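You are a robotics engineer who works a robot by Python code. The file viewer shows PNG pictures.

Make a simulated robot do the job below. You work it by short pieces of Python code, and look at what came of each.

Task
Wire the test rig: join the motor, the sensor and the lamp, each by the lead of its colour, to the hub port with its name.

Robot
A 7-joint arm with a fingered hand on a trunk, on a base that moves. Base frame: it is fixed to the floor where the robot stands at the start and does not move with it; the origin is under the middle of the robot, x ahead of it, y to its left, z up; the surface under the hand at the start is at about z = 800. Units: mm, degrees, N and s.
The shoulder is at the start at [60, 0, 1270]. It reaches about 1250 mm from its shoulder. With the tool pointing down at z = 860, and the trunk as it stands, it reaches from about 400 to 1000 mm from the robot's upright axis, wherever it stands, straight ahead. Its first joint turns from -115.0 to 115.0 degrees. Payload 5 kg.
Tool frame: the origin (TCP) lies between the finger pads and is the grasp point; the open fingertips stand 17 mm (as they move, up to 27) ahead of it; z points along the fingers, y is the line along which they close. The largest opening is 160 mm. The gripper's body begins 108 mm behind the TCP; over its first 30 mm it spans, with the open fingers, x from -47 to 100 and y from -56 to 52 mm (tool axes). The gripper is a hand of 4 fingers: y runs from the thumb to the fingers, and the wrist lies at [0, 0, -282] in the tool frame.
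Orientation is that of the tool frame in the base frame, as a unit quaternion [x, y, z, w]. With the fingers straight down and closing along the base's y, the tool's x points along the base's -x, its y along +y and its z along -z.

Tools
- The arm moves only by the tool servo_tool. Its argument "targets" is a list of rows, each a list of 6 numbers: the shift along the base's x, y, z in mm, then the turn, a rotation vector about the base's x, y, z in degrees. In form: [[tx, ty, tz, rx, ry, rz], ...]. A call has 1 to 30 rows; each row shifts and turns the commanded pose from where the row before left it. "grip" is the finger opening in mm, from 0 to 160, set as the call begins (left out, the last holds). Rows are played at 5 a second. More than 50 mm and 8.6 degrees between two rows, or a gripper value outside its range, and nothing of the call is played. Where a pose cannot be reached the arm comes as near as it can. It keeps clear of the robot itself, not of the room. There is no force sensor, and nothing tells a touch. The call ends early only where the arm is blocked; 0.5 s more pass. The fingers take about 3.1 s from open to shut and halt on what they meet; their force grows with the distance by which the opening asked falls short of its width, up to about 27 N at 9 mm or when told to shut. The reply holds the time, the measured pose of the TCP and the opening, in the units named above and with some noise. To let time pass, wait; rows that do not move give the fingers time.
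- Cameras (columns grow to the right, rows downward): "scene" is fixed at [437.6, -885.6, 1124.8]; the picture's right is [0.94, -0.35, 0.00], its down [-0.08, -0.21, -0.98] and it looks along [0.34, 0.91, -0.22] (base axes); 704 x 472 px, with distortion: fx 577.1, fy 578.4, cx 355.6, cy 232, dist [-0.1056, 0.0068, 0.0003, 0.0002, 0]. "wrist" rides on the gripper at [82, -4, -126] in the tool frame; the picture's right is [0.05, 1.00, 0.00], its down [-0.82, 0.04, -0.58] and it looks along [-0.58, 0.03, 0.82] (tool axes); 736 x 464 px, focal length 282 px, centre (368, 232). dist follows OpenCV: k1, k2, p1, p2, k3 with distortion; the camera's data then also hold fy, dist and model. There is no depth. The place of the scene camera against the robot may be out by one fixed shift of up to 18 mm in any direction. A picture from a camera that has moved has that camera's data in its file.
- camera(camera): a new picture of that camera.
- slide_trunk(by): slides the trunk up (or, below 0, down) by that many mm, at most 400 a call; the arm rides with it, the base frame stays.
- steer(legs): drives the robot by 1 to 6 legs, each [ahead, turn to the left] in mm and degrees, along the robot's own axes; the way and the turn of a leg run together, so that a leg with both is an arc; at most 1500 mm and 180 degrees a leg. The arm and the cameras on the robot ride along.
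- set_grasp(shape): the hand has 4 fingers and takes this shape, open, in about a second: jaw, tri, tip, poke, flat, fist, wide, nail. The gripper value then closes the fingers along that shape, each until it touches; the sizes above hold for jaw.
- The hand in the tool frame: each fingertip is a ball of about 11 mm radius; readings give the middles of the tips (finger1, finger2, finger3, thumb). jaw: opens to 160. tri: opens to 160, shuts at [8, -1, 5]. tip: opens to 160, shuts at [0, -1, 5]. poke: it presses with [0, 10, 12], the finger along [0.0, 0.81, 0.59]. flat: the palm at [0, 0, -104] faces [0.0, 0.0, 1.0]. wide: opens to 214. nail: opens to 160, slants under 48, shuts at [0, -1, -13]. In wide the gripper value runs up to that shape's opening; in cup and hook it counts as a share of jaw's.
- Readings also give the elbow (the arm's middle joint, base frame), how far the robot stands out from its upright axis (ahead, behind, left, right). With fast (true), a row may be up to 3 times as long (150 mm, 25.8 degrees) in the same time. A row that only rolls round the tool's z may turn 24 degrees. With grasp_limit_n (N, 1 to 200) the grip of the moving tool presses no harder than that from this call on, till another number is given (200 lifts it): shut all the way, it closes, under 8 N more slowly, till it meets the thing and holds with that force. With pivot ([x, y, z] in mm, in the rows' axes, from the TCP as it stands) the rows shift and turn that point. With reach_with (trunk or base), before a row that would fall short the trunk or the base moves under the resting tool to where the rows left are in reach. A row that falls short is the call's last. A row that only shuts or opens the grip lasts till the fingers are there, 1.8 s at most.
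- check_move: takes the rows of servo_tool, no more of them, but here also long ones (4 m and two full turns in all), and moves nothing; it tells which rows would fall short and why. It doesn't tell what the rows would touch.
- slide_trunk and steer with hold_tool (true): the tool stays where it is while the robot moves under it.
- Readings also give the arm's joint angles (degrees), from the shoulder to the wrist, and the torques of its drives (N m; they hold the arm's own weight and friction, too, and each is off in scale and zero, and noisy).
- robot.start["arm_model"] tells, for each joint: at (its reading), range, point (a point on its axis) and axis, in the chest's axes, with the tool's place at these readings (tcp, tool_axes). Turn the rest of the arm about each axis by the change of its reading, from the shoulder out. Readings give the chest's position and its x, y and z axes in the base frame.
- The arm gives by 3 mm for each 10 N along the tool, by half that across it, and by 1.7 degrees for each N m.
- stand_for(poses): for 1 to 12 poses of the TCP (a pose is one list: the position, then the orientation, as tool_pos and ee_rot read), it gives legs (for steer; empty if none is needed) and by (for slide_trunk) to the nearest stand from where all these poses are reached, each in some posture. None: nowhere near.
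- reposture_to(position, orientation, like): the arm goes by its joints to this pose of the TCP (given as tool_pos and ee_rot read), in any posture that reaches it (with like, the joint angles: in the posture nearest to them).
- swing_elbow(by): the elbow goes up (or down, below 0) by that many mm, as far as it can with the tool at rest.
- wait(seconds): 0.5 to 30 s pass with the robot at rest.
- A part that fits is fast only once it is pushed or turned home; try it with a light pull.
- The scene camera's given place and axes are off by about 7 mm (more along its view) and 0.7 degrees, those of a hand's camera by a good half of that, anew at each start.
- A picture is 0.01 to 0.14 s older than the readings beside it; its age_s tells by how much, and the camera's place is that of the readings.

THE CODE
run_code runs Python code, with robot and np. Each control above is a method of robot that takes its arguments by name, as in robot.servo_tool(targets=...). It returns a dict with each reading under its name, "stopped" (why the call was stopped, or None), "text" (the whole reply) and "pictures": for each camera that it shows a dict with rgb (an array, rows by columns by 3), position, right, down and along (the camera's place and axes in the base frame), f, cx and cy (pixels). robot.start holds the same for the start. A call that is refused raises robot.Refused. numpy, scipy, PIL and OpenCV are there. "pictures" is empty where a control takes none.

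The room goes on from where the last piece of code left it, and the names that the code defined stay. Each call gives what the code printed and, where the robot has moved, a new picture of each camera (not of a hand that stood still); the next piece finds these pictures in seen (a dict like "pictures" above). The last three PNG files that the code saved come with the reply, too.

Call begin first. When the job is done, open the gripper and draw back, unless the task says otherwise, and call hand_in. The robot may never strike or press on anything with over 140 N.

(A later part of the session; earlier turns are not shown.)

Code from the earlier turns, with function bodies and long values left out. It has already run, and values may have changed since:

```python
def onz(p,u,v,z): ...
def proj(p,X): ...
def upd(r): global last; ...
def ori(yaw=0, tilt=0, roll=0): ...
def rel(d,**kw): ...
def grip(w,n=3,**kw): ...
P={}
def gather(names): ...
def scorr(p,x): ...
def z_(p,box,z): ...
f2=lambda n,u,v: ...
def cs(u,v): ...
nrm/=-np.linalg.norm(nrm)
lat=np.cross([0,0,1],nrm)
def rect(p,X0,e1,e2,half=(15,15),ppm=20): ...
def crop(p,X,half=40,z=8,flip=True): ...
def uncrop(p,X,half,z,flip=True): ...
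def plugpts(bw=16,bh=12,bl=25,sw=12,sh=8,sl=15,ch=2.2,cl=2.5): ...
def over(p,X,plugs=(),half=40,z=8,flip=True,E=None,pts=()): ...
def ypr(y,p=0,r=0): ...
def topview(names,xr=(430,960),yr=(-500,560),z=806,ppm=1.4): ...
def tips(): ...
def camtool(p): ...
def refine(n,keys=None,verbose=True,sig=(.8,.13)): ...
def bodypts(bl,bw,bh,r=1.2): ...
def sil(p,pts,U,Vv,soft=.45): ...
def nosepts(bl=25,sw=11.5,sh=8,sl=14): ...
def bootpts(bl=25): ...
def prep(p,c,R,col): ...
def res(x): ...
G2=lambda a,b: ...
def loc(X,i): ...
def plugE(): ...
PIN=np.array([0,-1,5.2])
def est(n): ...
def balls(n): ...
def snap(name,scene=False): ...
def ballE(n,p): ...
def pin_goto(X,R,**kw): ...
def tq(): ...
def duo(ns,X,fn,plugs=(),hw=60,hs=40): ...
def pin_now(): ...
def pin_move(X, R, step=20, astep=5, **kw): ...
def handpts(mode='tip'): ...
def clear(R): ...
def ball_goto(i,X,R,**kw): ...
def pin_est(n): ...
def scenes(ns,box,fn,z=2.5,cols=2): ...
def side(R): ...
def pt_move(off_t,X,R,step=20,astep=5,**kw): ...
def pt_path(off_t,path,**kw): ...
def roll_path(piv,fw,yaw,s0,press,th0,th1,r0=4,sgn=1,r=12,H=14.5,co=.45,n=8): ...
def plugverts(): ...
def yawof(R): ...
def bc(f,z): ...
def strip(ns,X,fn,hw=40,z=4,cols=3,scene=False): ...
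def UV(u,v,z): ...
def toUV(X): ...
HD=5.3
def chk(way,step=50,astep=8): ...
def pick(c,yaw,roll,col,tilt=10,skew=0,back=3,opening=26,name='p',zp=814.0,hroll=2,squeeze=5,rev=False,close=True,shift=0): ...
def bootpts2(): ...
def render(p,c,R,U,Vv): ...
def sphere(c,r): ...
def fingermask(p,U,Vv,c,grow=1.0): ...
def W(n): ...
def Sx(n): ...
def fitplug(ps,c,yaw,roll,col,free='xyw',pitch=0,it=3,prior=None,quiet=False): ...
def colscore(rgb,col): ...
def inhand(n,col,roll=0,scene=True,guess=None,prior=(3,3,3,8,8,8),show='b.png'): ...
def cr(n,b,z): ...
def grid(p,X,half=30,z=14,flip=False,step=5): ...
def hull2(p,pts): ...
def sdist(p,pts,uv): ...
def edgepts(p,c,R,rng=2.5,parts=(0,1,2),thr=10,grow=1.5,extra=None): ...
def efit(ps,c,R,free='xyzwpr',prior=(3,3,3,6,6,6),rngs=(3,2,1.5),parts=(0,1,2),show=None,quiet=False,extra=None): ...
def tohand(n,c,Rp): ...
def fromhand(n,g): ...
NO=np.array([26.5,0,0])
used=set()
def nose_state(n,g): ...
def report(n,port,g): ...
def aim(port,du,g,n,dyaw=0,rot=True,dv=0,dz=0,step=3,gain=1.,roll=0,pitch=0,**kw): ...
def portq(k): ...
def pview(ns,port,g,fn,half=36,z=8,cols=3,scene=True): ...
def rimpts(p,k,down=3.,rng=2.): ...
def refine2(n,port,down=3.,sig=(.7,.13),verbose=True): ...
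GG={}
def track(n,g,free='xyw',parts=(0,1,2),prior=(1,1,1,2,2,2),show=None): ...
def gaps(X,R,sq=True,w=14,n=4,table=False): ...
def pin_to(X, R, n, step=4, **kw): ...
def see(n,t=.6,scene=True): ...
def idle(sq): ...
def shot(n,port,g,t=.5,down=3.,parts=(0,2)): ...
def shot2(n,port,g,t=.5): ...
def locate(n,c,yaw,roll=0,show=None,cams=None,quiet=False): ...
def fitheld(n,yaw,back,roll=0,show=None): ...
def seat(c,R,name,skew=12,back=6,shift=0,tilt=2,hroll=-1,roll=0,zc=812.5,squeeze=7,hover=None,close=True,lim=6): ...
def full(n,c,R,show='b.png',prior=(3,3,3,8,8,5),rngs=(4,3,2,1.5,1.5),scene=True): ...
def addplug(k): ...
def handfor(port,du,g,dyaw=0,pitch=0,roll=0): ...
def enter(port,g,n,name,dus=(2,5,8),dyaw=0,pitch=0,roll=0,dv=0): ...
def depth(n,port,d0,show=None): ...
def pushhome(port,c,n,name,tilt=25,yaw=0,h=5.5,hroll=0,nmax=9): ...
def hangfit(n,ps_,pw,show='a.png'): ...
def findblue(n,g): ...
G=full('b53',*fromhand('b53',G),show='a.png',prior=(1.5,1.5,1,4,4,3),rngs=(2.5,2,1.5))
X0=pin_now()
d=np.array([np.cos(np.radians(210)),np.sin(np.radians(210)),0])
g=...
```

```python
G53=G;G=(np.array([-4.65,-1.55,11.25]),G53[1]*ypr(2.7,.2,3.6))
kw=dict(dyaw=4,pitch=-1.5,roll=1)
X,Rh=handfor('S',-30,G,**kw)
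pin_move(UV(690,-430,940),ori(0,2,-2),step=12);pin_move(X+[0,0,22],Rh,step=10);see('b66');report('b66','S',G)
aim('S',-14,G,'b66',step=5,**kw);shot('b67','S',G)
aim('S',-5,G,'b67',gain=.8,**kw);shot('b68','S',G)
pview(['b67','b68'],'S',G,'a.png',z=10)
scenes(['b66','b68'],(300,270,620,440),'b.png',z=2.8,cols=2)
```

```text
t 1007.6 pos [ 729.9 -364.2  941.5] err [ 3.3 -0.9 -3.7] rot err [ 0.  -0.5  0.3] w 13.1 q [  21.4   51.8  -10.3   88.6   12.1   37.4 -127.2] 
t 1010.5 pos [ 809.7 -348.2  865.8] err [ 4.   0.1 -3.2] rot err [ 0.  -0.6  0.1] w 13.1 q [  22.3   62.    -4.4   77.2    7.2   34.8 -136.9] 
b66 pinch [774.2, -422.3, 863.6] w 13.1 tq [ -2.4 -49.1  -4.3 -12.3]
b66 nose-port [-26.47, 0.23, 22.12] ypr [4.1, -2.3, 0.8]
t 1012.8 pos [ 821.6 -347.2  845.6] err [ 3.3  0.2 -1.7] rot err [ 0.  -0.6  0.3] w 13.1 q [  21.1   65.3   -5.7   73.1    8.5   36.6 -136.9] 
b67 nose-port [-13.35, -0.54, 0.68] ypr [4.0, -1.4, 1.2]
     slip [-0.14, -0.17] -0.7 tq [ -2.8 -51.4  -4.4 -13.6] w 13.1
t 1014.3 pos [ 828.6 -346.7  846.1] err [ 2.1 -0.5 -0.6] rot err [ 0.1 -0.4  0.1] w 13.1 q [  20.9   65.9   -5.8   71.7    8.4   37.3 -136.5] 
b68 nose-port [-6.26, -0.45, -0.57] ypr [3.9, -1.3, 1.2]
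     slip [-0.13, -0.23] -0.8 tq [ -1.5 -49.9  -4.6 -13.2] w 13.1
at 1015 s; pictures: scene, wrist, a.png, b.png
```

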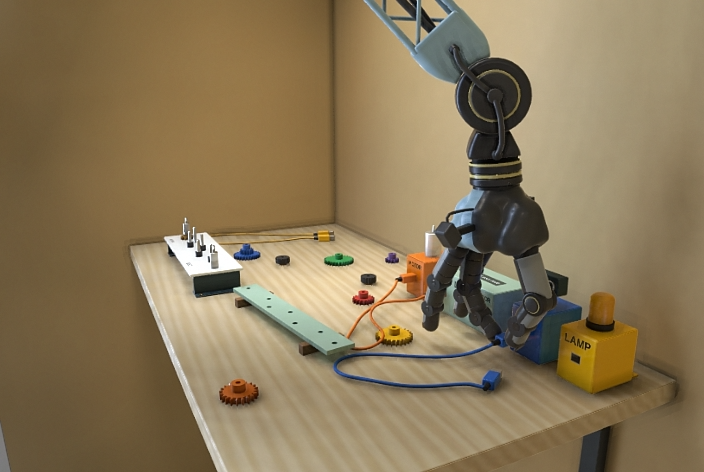

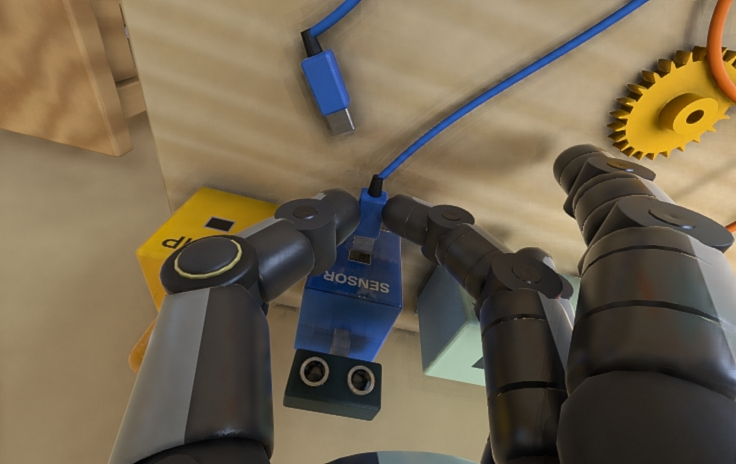

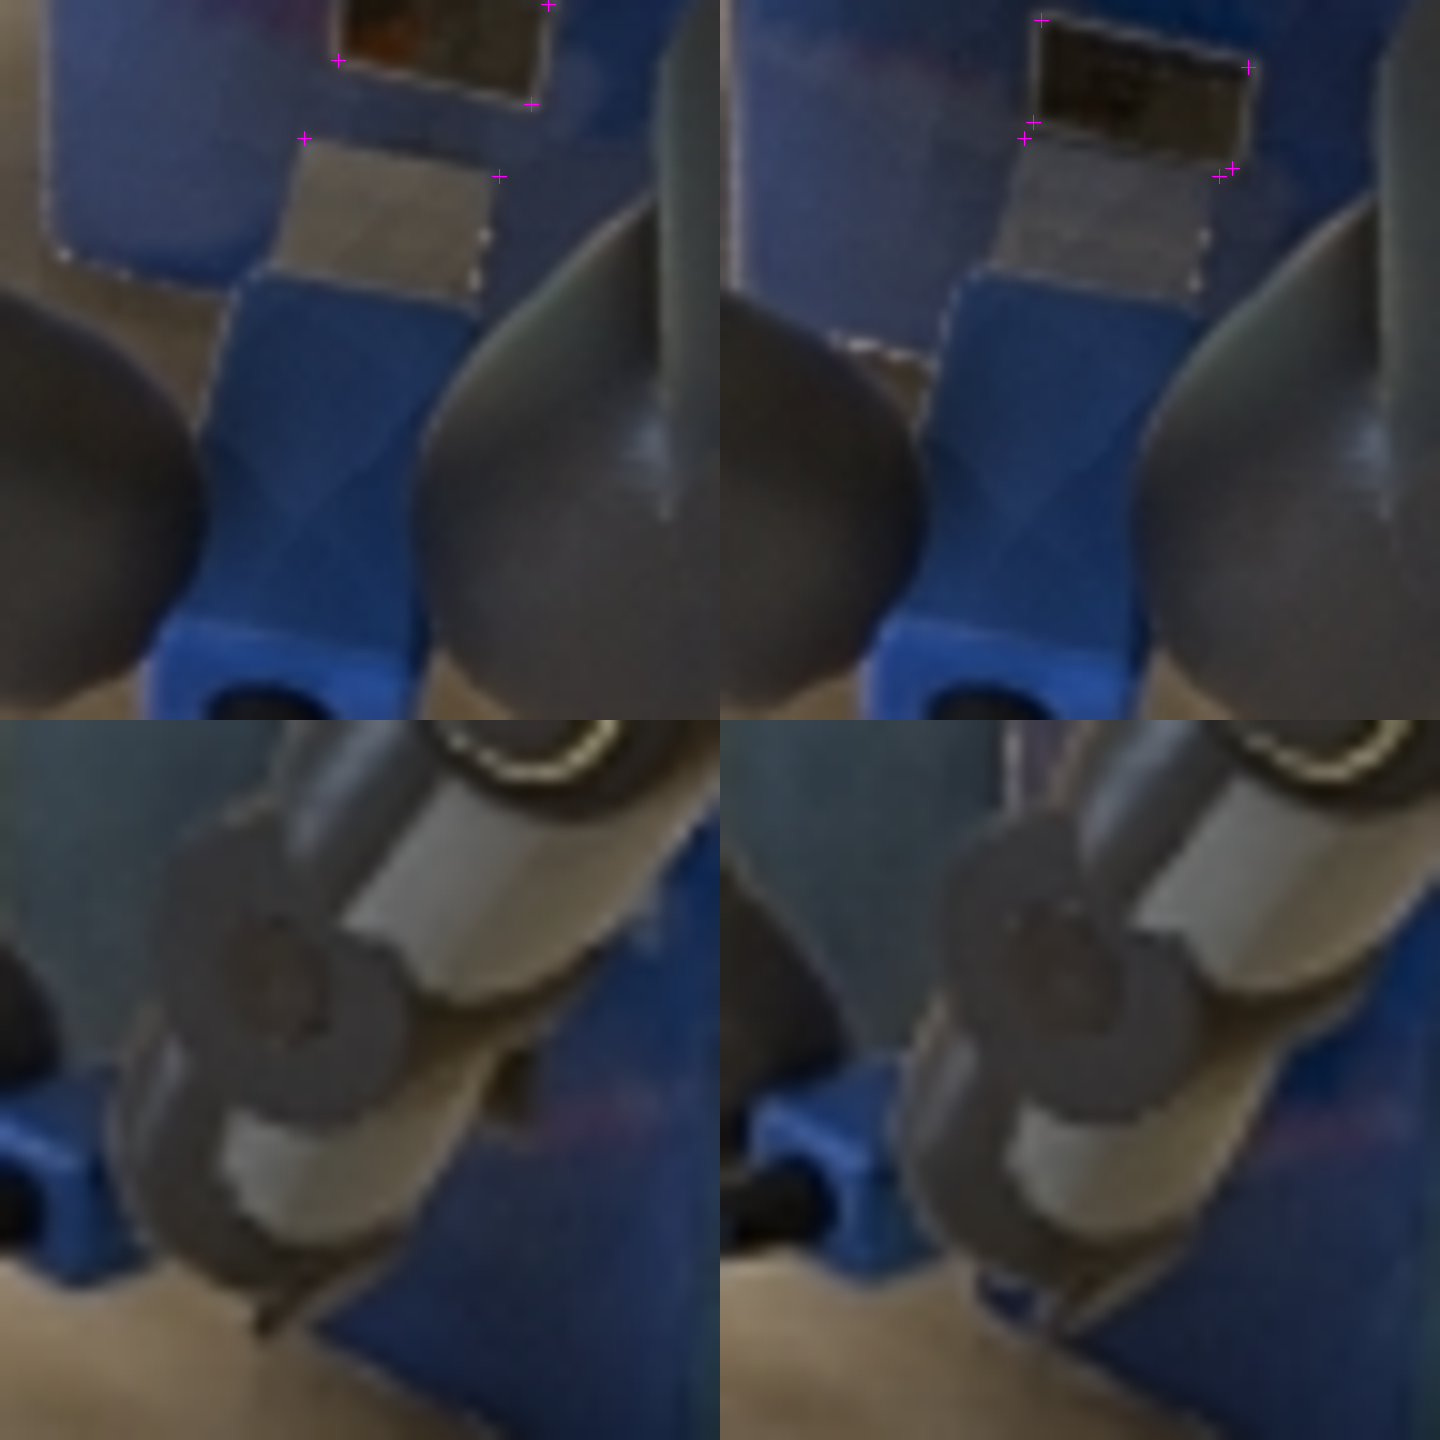

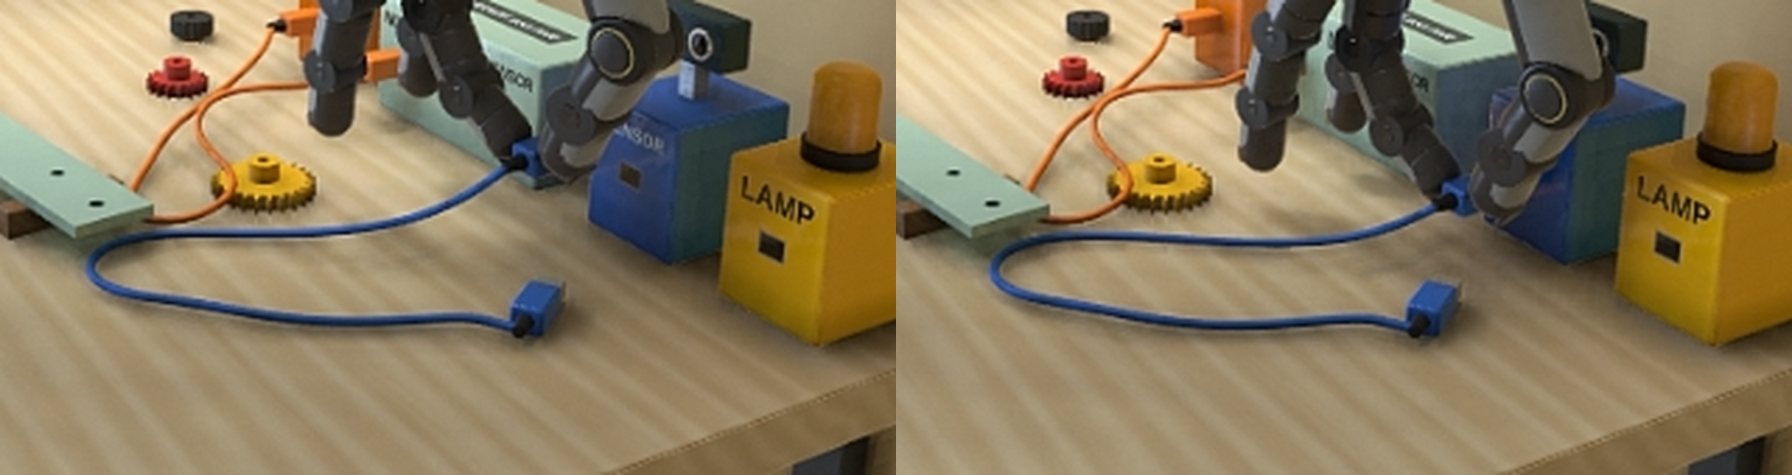

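```python
ns=enter('S',G,'b68','b7',dus=(2,4.5,7),dv=.15,**kw)
pview(ns[-3:],'S',G,'a.png',z=8,scene=False)
print([np.round(toUV(b),1).tolist() for b in balls(ns[-1])])
```

```text
t 1015.6 pos [ 833.7 -346.7  846.8] err [ 2.8 -1.4 -0.2] rot err [ 0.2 -0.6  0. ] w 13.1 q [  20.8   66.    -5.7   71.4    8.4   37.1 -136.3] 
b7c0 nose-port [-1.18, 0.73, 0.73] ypr [3.9, -1.7, 0.9]
     slip [-0.03, 0.17] 0.4 tq [ -2.7 -49.7  -4.5 -13.5] w 13.1
t 1016.6 pos [ 832.9 -346.9  845.2] err [ 2.6 -1.1 -1.2] rot err [ 0.3 -0.7  0. ] w 13.1 q [  20.9   66.    -5.7   71.3    8.4   37.1 -136.3] 
b7c1 nose-port [-1.68, -0.27, 0.3] ypr [3.9, -1.8, 0.9]
     slip [0.13, 0.14] 0.3 tq [ -3.  -50.8  -5.1 -12.7] w 13.1
t 1017.4 pos [ 833. -347.  845.] err [ 2.8 -1.5 -1.2] rot err [ 0.3 -0.7  0. ] w 13.1 q [  20.9   66.1   -5.7   71.3    8.4   37.1 -136.3] 
b7c2 nose-port [-1.65, -0.28, 0.32] ypr [3.9, -1.8, 0.9]
     slip [-0.05, 0.16] 0.3 tq [ -2.1 -51.2  -4.7 -12.9] w 13.1
t 1018.8 pos [ 837.5 -344.8  843.4] err [ 3.7  0.1 -2.6] rot err [ 0.3 -0.7  0. ] w 13.1 q [  20.7   66.4   -5.7   70.9    8.4   37.2 -136.1] 
b7i0 nose-port [1.58, 0.49, -1.3] ypr [3.9, -1.7, 0.9]
     slip [0.54, 0.18] 0.5 tq [ -2.8 -48.8  -4.8 -13.1] w 13.1
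b7i1 nose-port [3.8, -0.45, -1.26] ypr [3.9, -1.8, 0.9]
     slip [0.81, 0.37] 1.1 tq [ -2.6 -50.1  -4.2 -13.4] w 12.9
b7i2 nose-port [5.53, -0.44, -1.03] ypr [3.9, -1.7, 0.9]
     slip [0.43, 0.46] 1.5 tq [ -4.  -51.9  -2.6 -15.3] w 12.9
[[758.2, -334.7, 833.2], [803.5, -408.9, 840.7], [816.8, -322.8, 836.6], [809.4, -440.8, 842.7]]
at 1022 s; pictures: scene, wrist, a.png
```

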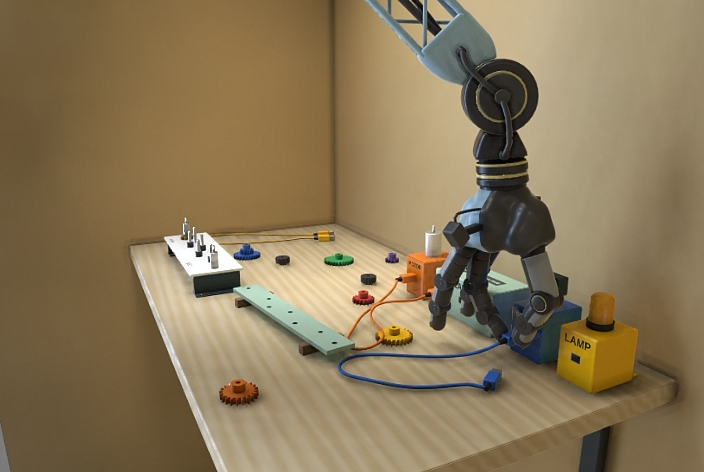

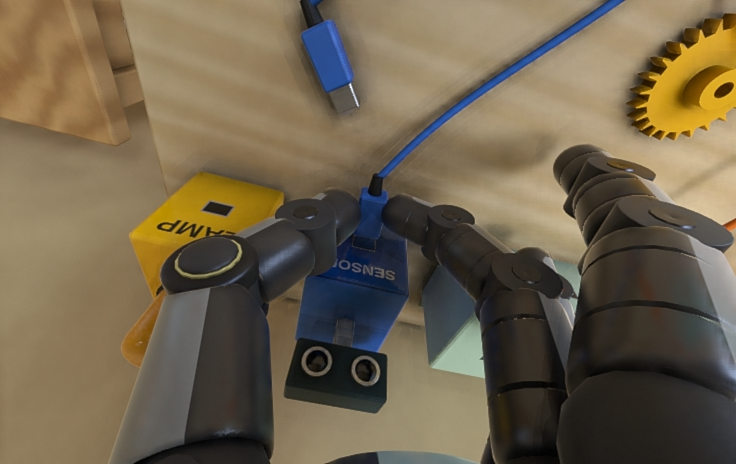

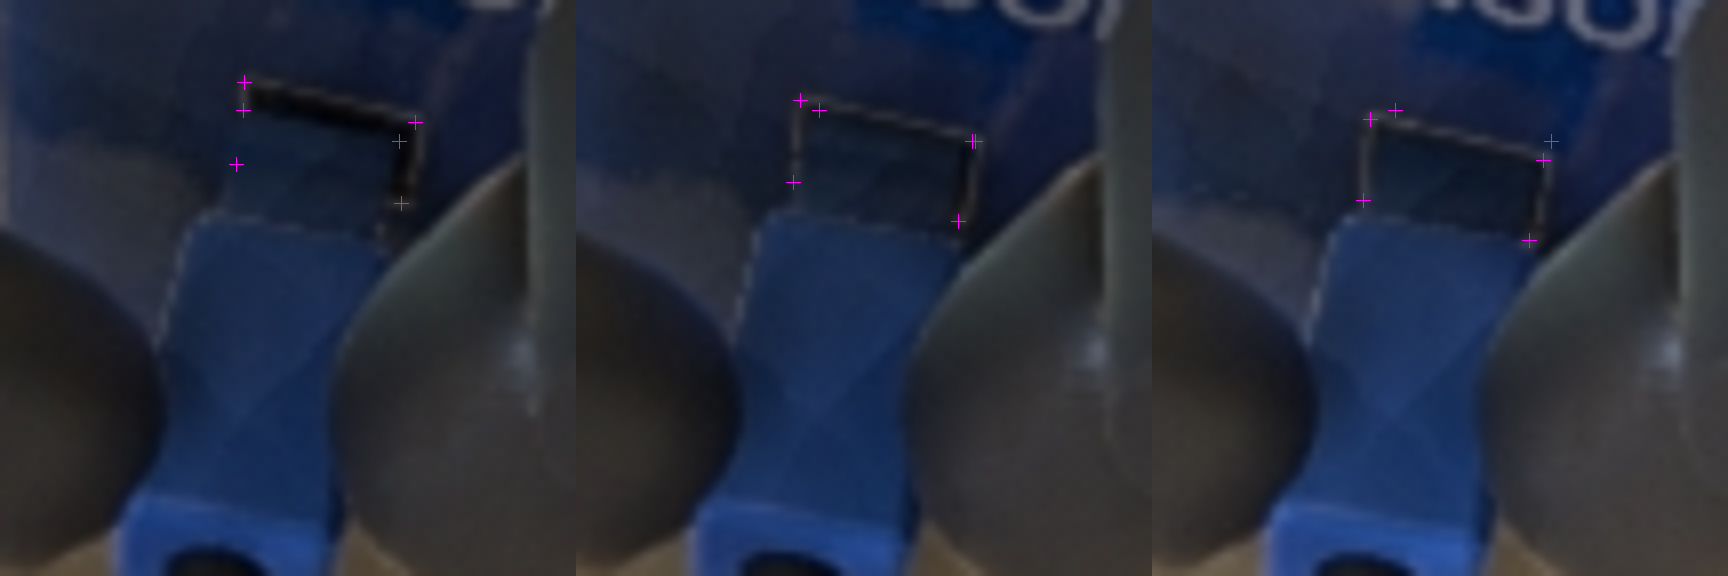

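```python
rel(nrm*2.6+[0,0,.4],step=1.3,quiet=True);e,s,a=shot('b7i3','S',G,down=0)
rel(-nrm*2,quiet=True);grip(26,5,grasp_limit_n=200);used.add('S');see('b80')
pin_move(pin_now()+[0,0,26]-nrm*12,None,step=6);see('b81')
c,R=depth('b81','S',7,'b.png')
grip(5,8);see('b82',1.);print(last['fingertips'])
print(chk([(UV(790,-421,843)-ori(HD,25,0).apply(PIN),ori(HD,25,0))]))
```

```text
b7i3 nose-port [7.86, -0.7, -0.37] ypr [3.9, -1.7, 1.0]
     slip [0.12, 0.54] 2.0 tq [ -5.1 -51.6  -2.3 -15.6] w 12.9
t 1025.7 pos [ 842.7 -344.5  844.4] err [ 2.5 -0.2 -2. ] rot err [ 0.3 -0.7  0. ] w 26.1 q [  20.6   67.    -5.7   69.4    8.2   38.1 -135.7] 
b80 pinch [808.4, -422.4, 840.5] w 26.1 tq [ -2.3 -51.4  -3.6 -13.2]
t 1027.8 pos [ 831.9 -346.1  870.7] err [ 3.7 -0.7 -1.7] rot err [ 0.3 -0.7  0. ] w 26.2 q [  21.    63.6   -5.4   72.9    7.7   37.9 -136. ] 
b81 pinch [797.1, -422.1, 866.9] w 26.2 tq [ -2.4 -50.3  -5.2 -13.1]
b81 depth 6.95 dv 0.3 yaw 4.4
t 1031.1 pos [ 832.1 -346.   870.7] err [ 3.9 -0.6 -1.7] rot err [ 0.3 -0.7  0. ] w 5.5 q [  21.    63.6   -5.4   72.8    7.7   37.9 -136. ] 
b82 pinch [797.0, -422.1, 866.9] w 5.5 tq [ -2.2 -50.1  -4.4 -12.4]
[[30.0, 125.4, -14.3], [-0.2, 13.6, 5.9], [-29.2, 122.3, -11.3], [-0.1, -15.0, 4.2]]
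every row is in reach
fingertips at the last pose, as now bent (base frame): [[778.0, -224.0, 851.0], [825.0, -332.0, 845.0], [834.0, -223.0, 873.0], [827.0, -360.0, 847.0]]
None
at 1032 s; pictures: scene, wrist, b.png
```

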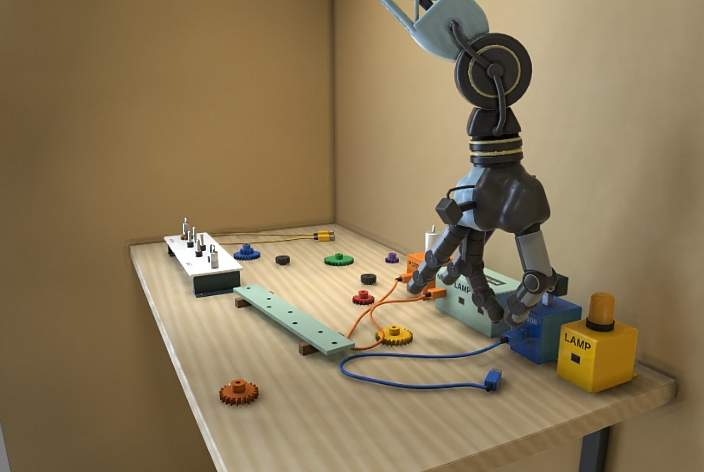

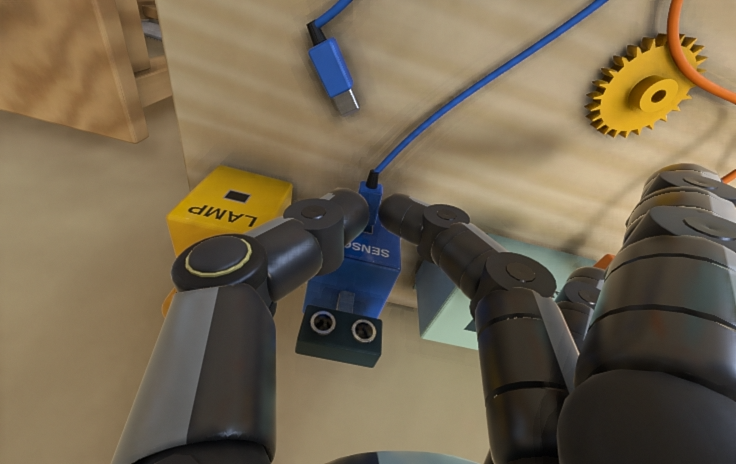

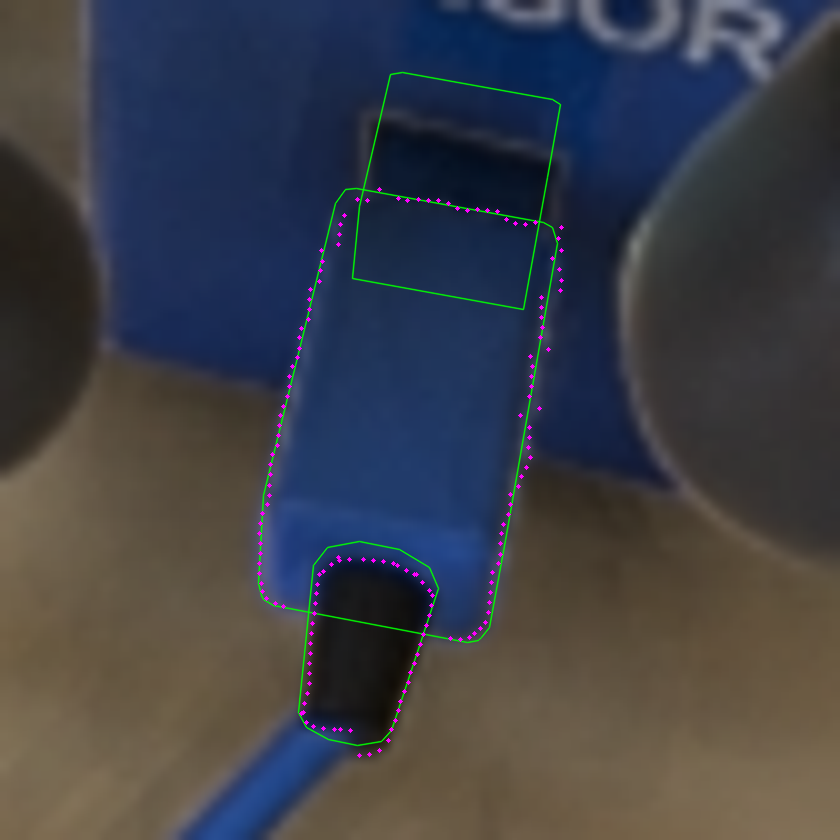

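```python
def pushhome(port,c,R,n,name,tilt=25,yaw=0,h=5.5,hroll=0,nmax=10):
    Rg=ori(HD+yaw,tilt,hroll);v1=toUV(P[port])[1]-1.6;v0=toUV(c+R.apply([-16,0,0]))[1]-1.6;u0=toUV(c)[0]-25
    print('gaps at end',gaps(UV(801.5,v1,837+h),Rg,False,5,n=3),'start',gaps(UV(u0,v0,837+h),Rg,False,5,n=2))
    pin_to(UV(u0,v0,858),Rg,n,step=6);see(name+'0')
    pin_to(UV(u0,v0,837+h-.7),Rg,name+'0',step=4);see(name+'1');n=name+'1';t0=tq()[3];ns=[n];hi=0
    for i in range(nmax):
        q=toUV(pin_est(n));f=np.clip((q[0]+2-(u0+3))/4.,0,1);v=v0+(v1-v0)*f
        rel(nrm*(3.5 if i==0 else 2.2)+(lat*(v-q[1])+np.array([0,0,837+h-.7*(1-f)-q[2]]))*.6,step=1.8,quiet=True)
        n=name+'p%d'%i;see(n,.5);ns.append(n);q=toUV(pin_est(n))
        if q[0]>802.8 or tq()[3]<t0-13 or last['fingertips'][2][1]<115 or (q[0]>800 and tq()[3]<t0-10.5): break
    print(last['fingertips']);return ns
ns=pushhome('S',c,R,'b82','b9')
strip([ns[0]]+ns[-5:],P['S']-nrm*15,'a.png',hw=45,z=6)
```

```text
gaps at end [(2.5, 'iF', 'hub'), (18.8, 'th', 'Sbox'), (20.7, 'iFd', 'hub')] start [(15.6, 'iF', 'hub'), (17.2, 'iR', 'ygear')]
t 1033.8 pos [ 821.9 -349.8  861.7] err [ 4.1 -0.2 -1.4] rot err [-0.2 -0.3  0. ] w 5.5 q [  39.    60.9   14.1   88.1   16.6   12.  -145.2] 
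b90 pinch [788.1, -425.3, 858.1] w 5.5 tq [ -2.7 -46.1   0.9 -11. ]
t 1035.6 pos [ 819.6 -350.8  844.9] err [ 1.9 -1.4 -1.8] rot err [-0.1 -0.5  0.1] w 5.5 q [  39.4   62.5   14.7   87.6   16.1   11.2 -145.5] 
b91 pinch [787.1, -425.1, 841.4] w 5.5 tq [ -1.5 -47.5   1.2 -11.2]
b9p0 pinch [790.9, -425.5, 842.5] w 5.5 tq [ -2.1 -47.1   2.5 -10.8]
b9p1 pinch [791.6, -425.0, 842.8] w 5.2 tq [ -4.3 -48.    2.8 -14. ]
b9p2 pinch [792.6, -424.3, 842.7] w 5.8 tq [ -4.8 -48.1   3.6 -13.1]
b9p3 pinch [794.5, -422.8, 842.3] w 5.8 tq [ -4.4 -47.6   3.8 -15.8]
b9p4 pinch [794.9, -422.4, 842.7] w 4.5 tq [ -6.5 -50.1   5.  -17.3]
b9p5 pinch [798.4, -421.0, 842.0] w 5.1 tq [ -4.8 -49.3   5.  -16.2]
b9p6 pinch [800.1, -421.6, 842.0] w 3.3 tq [ -6.7 -50.2   4.7 -15.8]
b9p7 pinch [800.8, -422.0, 842.5] w 5.6 tq [ -6.8 -50.2   5.  -18.9]
b9p8 pinch [801.2, -422.2, 842.5] w 5.8 tq [ -8.3 -51.5   7.6 -19.5]
b9p9 pinch [801.6, -422.1, 842.4] w 5.5 tq [-10.2 -54.3   7.9 -21.2]
[[30.0, 125.4, -14.3], [0.1, 14.2, 6.5], [-30.4, 124.2, -14.9], [0.1, -14.4, 3.7]]
at 1048 s; pictures: scene, wrist, a.png
```

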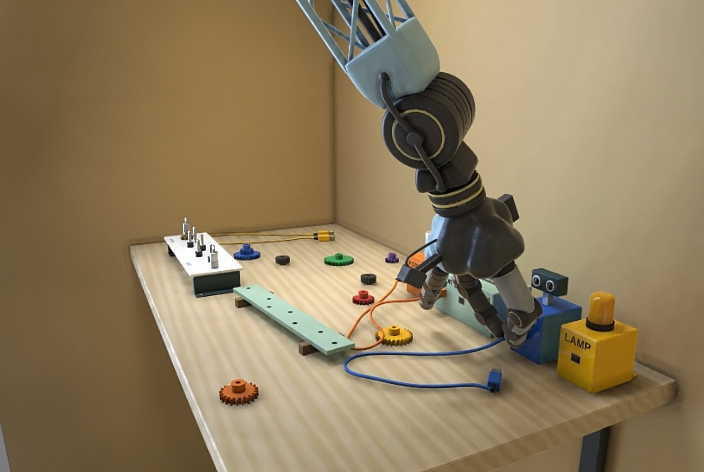

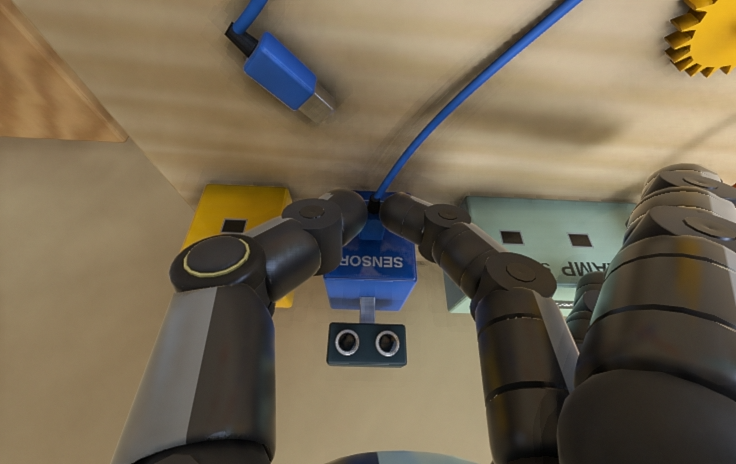

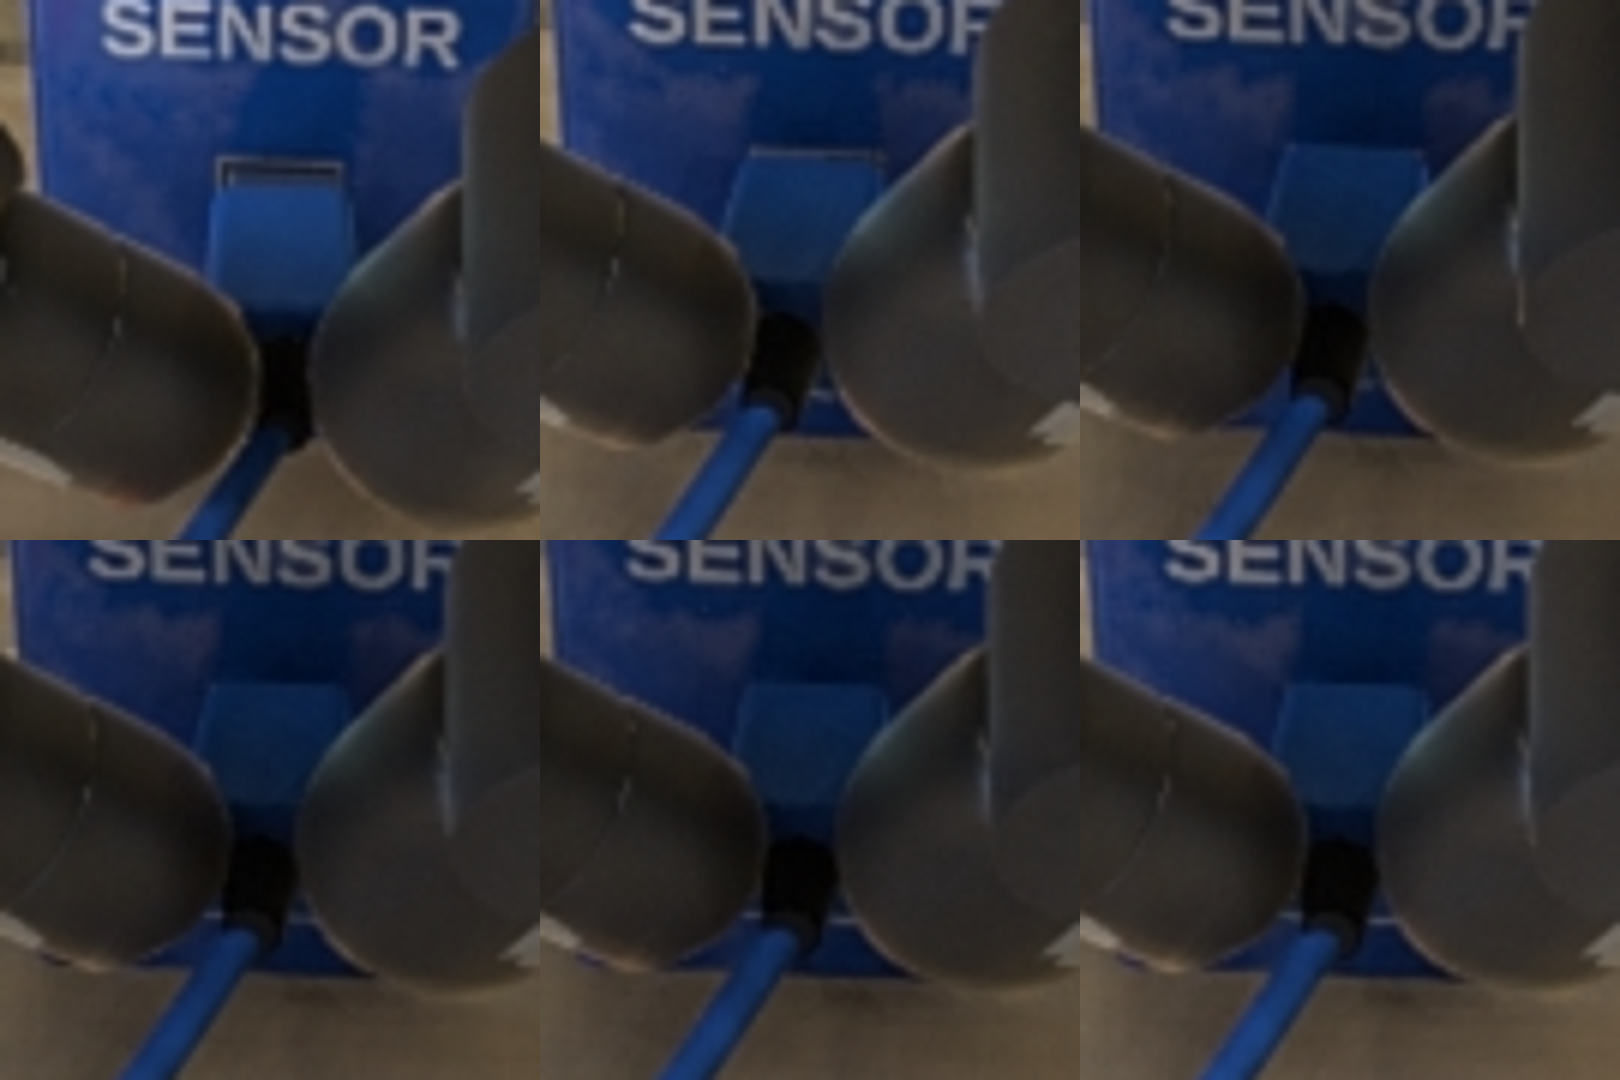

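```python
rel(-nrm*14,step=4,quiet=True);pin_move(pin_now()+[0,0,25],None,step=6);grip(28,4)
pin_move(UV(790,-425,878),ori(HD,2,0),step=6);see('c10')
c,R=depth('c10','S',14,'b.png');addplug('S')
p=Sx('c10');cb1,Rb1=locate('c10',onz(p,495,379,809.2),55,0,'a.png')
Rg=ori(yawof(Rb1)+16,2,2);X=cb1-side(Rb1)[0]*5.5;X[2]=845
print(gaps(np.r_[X[:2],814],Rg,True));print(chk([(X+[0,0,35]-Rg.apply(PIN),Rg),(X-[0,0,31]-Rg.apply(PIN),Rg)]))
```

```text
t 1050.6 pos [ 829.3 -346.5  871. ] err [ 2.6 -0.9 -0.9] rot err [-0.2 -0.7 -0.1] w 4.8 q [  37.6   60.3   13.1   87.5   18.5   13.  -145.8] 
t 1052.2 pos [ 829.4 -345.   870. ] err [ 2.7  0.6 -1.9] rot err [-0.2 -0.7 -0.1] w 28.3 q [  37.6   60.4   13.1   87.5   18.5   13.  -145.8] 
t 1053.7 pos [ 827.5 -349.1  882.6] err [ 1.9  0.2 -0.6] rot err [-0.3 -0.3  0.1] w 28.4 q [  20.4   64.5   -7.9   69.2   11.4   44.9 -127. ] 
c10 pinch [792.3, -425.5, 878.6] w 28.4 tq [ -2.  -50.4  -5.2 -12.9]
c10 depth 13.44 dv -1.04 yaw -0.5
efit uv [749.79, -464.23, 809.2] ypr [51.8, 0.0, 0.0] n [217] med 0.28
[(16.4, 'thP', 'Lbox'), (29.8, 'thM', 'Lbox'), (31.5, 'thP', 'bulb'), (38.8, 'thD', 'Lbox')]
every row is in reach
fingertips at the last pose, as now bent (base frame): [[660.0, -379.0, 840.0], [764.0, -388.0, 817.0], [683.0, -324.0, 842.0], [812.0, -407.0, 817.0]]
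None
at 1054 s; pictures: scene, wrist, b.png, a.png
```

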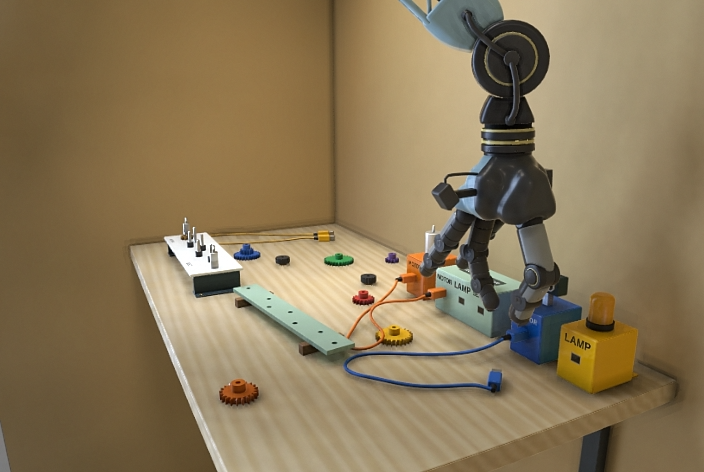

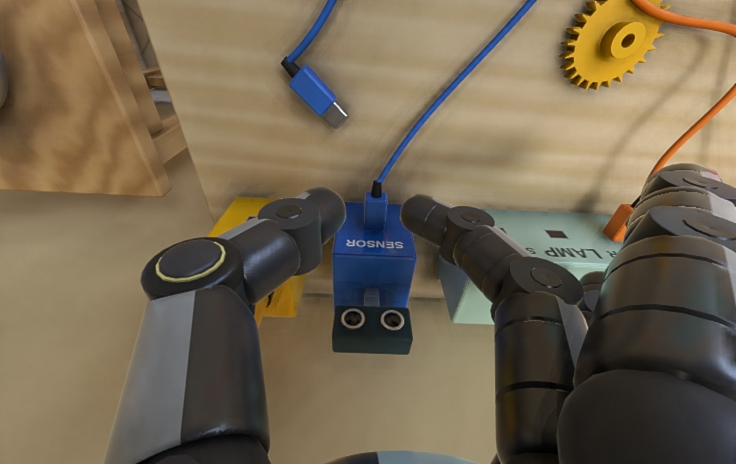

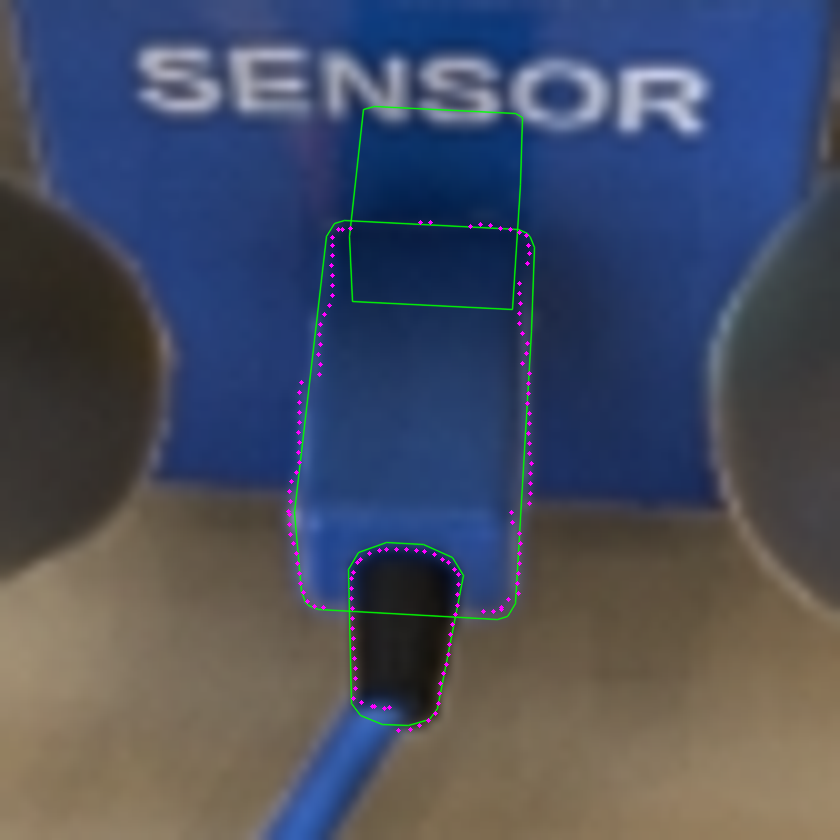

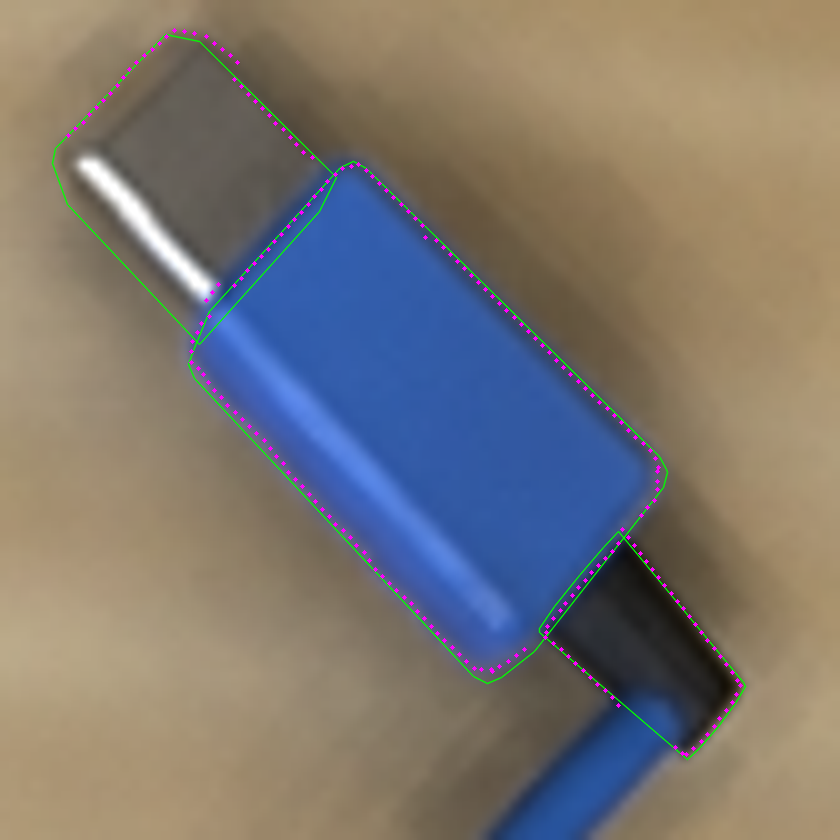

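```python
Rg=ori(yawof(Rb1)+15,2,1.5);X=cb1-side(Rb1)[0]*5;X[2]=845
pin_move(UV(750,-455,890),None,step=12)
pin_move(X+[0,0,40],Rg,step=12,astep=5);pin_move(X,Rg,step=8);see('c11')
cb1,Rb1=locate('c11',cb1,yawof(Rb1),0)
G=seat(cb1,Rb1,'c2',skew=15,back=5,shift=0,hroll=1.5,zc=813,hover='c11')
G=full('c23',*fromhand('c23',G),show='a.png',prior=(1.5,1.5,1,4,4,3),rngs=(2.5,2,1.5))
```

```text
t 1055.7 pos [ 790.8 -384.4  894.9] err [ 2.3 -1.6 -0.3] rot err [-0.3 -0.4  0.2] w 28.4 q [  23.9   61.6   -7.2   73.9   10.7   42.9 -130.3] 
t 1058.8 pos [ 787.3 -396.8  887.9] err [ 1.8 -0.  -2.3] rot err [ 0.2 -0.5 -0.1] w 28.4 q [  42.8   66.9   25.4   68.4  -27.2   51.9 -170.9] 
t 1060.4 pos [ 788.  -396.4  847.2] err [ 2.5  0.4 -3. ] rot err [ 0.2 -0.5 -0.2] w 28.4 q [  45.5   71.5   30.9   67.3  -35.4   51.6 -166.9] 
c11 pinch [748.4, -468.5, 844.6] w 28.4 tq [ -2.  -50.6   4.2 -11.5]
efit uv [750.51, -463.71, 809.2] ypr [51.1, 0.0, 0.0] n [207] med 0.32
gaps [(16.9, 'thP', 'Lbox'), (29.8, 'thM', 'Lbox'), (31.9, 'thP', 'bulb')]
t 1062.6 pos [ 786.1 -396.   822.3] err [ 2.1 -0.4 -4.4] rot err [ 0.2 -0.5  0.2] w 28.4 q [  45.1   73.4   30.2   66.4  -35.7   50.4 -166.4] 
c21 pinch [748.2, -467.3, 819.5] w 28.4 tq [ -1.4 -51.    5.3 -10.9]
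efit uv [750.53, -463.68, 809.2] ypr [50.6, 0.0, 0.0] n [233] med 0.21
t 1063.9 pos [ 786.6 -396.7  820. ] err [ 3.9 -1.  -0.2] rot err [ 0.3 -0.6  0.2] w 28.8 q [  45.    73.6   30.1   66.5  -35.8   49.9 -166.3] 
c22 pinch [746.6, -468.0, 816.0] w 28.8 tq [ -1.8 -47.5   3.5  -8.9]
efit uv [749.94, -464.29, 809.2] ypr [50.4, 0.0, 0.0] n [239] med 0.16
pinch in plug [-5.  -0.3  6.8]
t 1066.7 pos [ 784.7 -396.5  818.4] err [ 2.  -0.8 -1.8] rot err [ 0.  -0.6  0.3] w 16.4 q [  45.1   73.6   30.    66.7  -35.9   49.7 -166.3] 
c23 pinch [746.8, -467.5, 814.8] w 16.4 tq [ -3.  -48.9   4.3  -9.5]
[[29.6, 95.3, 5.5], [-0.5, 15.5, 5.2], [-30.5, 94.7, 4.5], [0.6, -19.3, 2.4]]
efit uv [748.34, -465.24, 809.2] ypr [66.4, 0.0, 0.0] n [173] med 0.17
pinch in plug [-2.7  0.2  5.6] skew -0.2 balls z [815.2 817.3]
efit uv [748.3, -465.26, 809.37] ypr [66.5, 0.7, 0.7] n [170, 50] med 0.16
pinch in plug [-2.7  0.3  5.4] skew -0.4 balls [[-2.1, 16.8, 5.6], [-3.6, -18.0, 8.1]]
at 1068 s; pictures: scene, wrist, b.png, a.png
```

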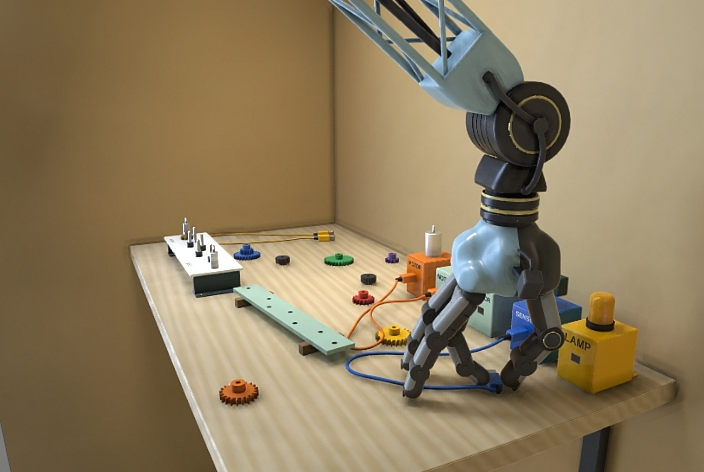

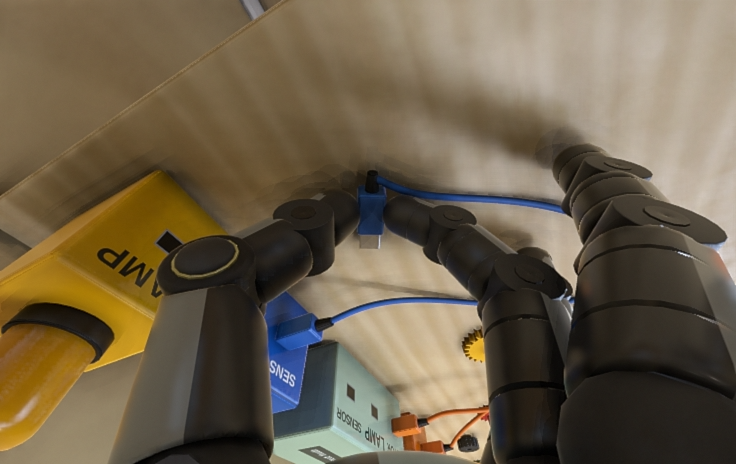

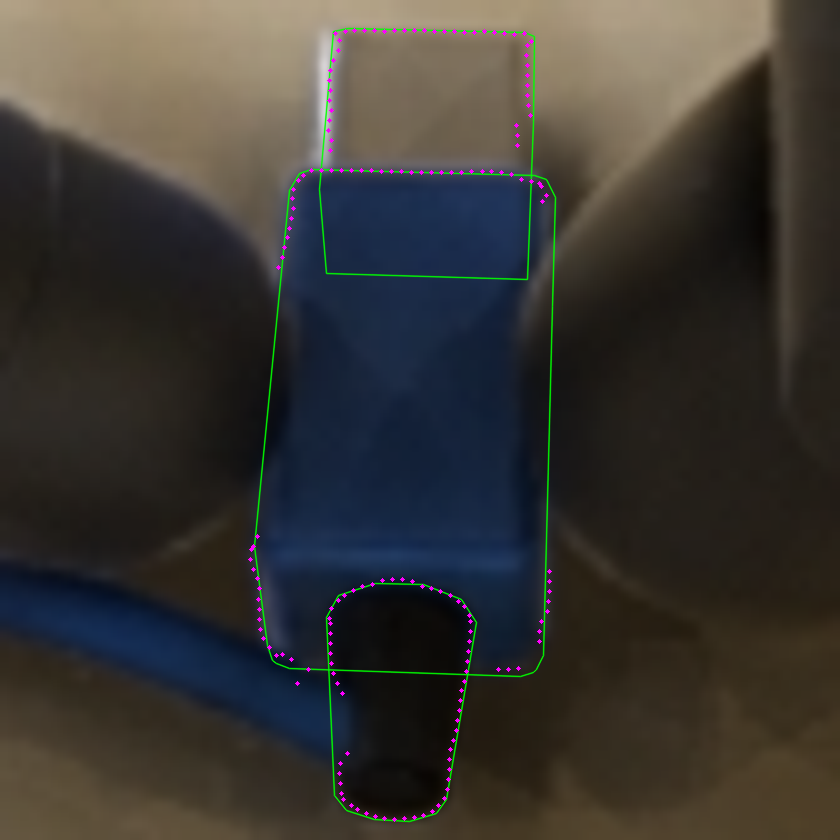

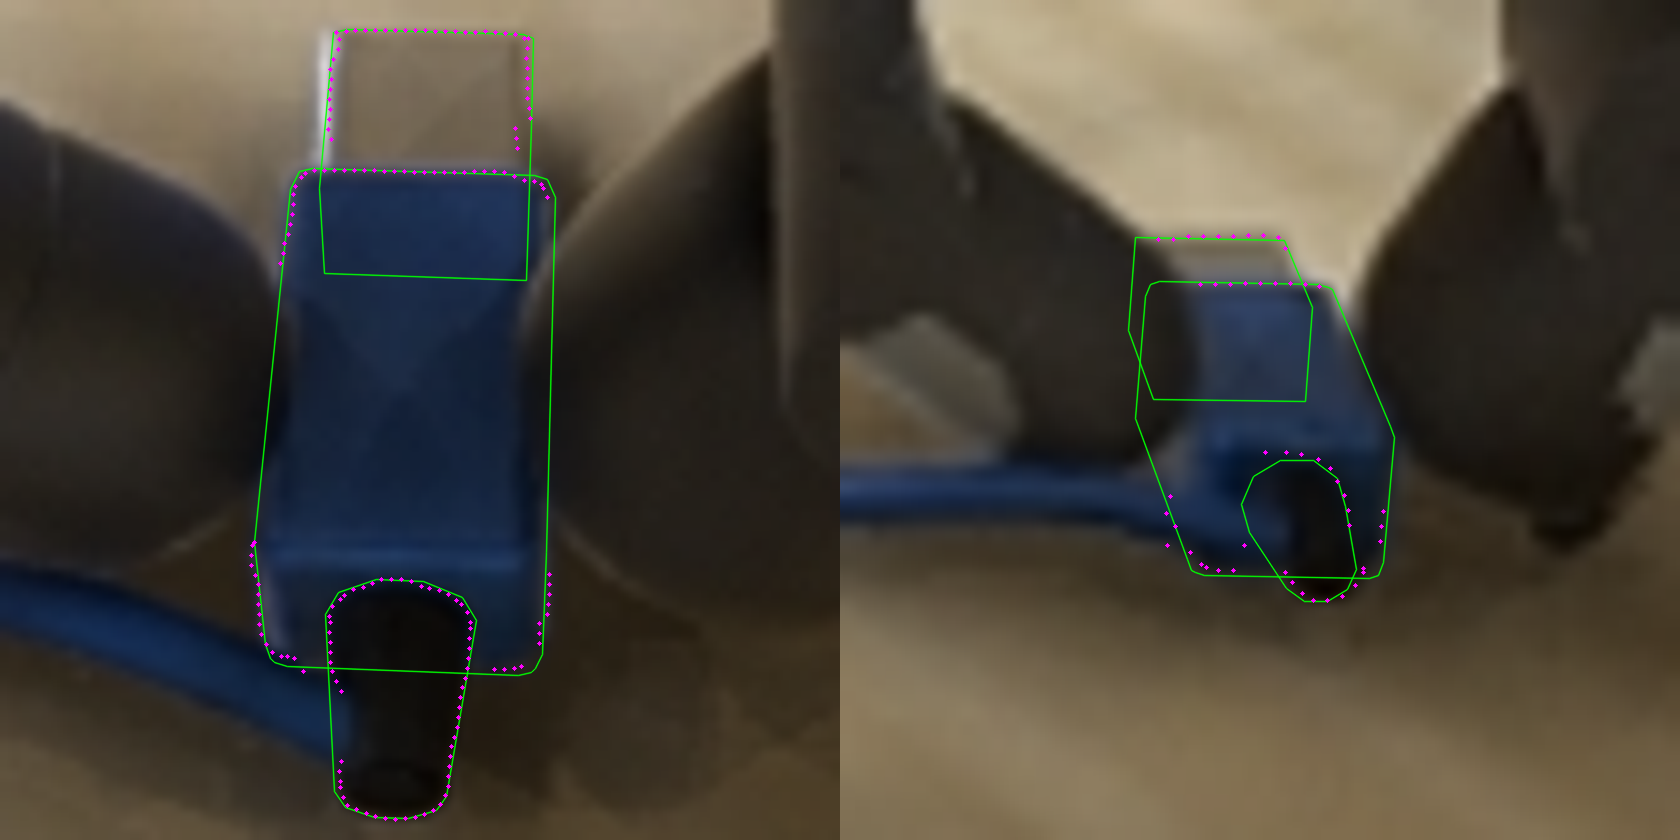

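```python
pin_move(pin_now()+[0,0,6],None,step=3)
Rg=ori(-15,2,1.5);pin_move(UV(748,-478,821),Rg,step=4,astep=5);see('c24')
pin_to(UV(748,-478,815.5),Rg,'c24',step=3);grip(27,5,grasp_limit_n=200);rel([0,0,22],step=6,quiet=True);see('c25',1.)
c,R=fromhand('c24',G);cb1,Rb1=locate('c25',c,yawof(R),0,'a.png')
```

```text
t 1068.6 pos [ 784.5 -397.4  823.6] err [ 1.8 -1.7 -2.6] rot err [ 0.2 -0.5  0.2] w 16.1 q [  45.2   73.2   30.1   66.8  -35.7   50.1 -166.4] 
t 1072.4 pos [ 790.9 -405.1  824.1] err [ 1.9  0.9 -2.1] rot err [-0.1 -0.7  0.3] w 16.1 q [ 37.2  69.2  13.5  68.6 -15.7  41.7 -96.2] 
c24 pinch [751.1, -479.0, 820.5] w 16.1 tq [ -0.9 -50.5   0.8 -13.2]
t 1073.7 pos [ 788.4 -404.7  819.3] err [ 2.6  0.6 -1.9] rot err [-0.2 -0.6  0.3] w 16.0 q [ 37.3  69.4  13.4  69.1 -15.7  41.  -96.2] 
t 1075.6 pos [ 787.8 -406.1  819.8] err [ 2.  -0.8 -1.4] rot err [-0.4 -0.5  0.3] w 27.7 q [ 37.1  69.3  13.2  69.1 -15.8  41.1 -96. ] 
c25 pinch [747.3, -477.7, 837.5] w 26.6 tq [ -1.1 -50.8   1.1 -10.9]
efit uv [752.31, -480.5, 809.2] ypr [-7.0, 0.0, 0.0] n [216] med 0.19
at 1078 s; pictures: scene, wrist, a.png
```

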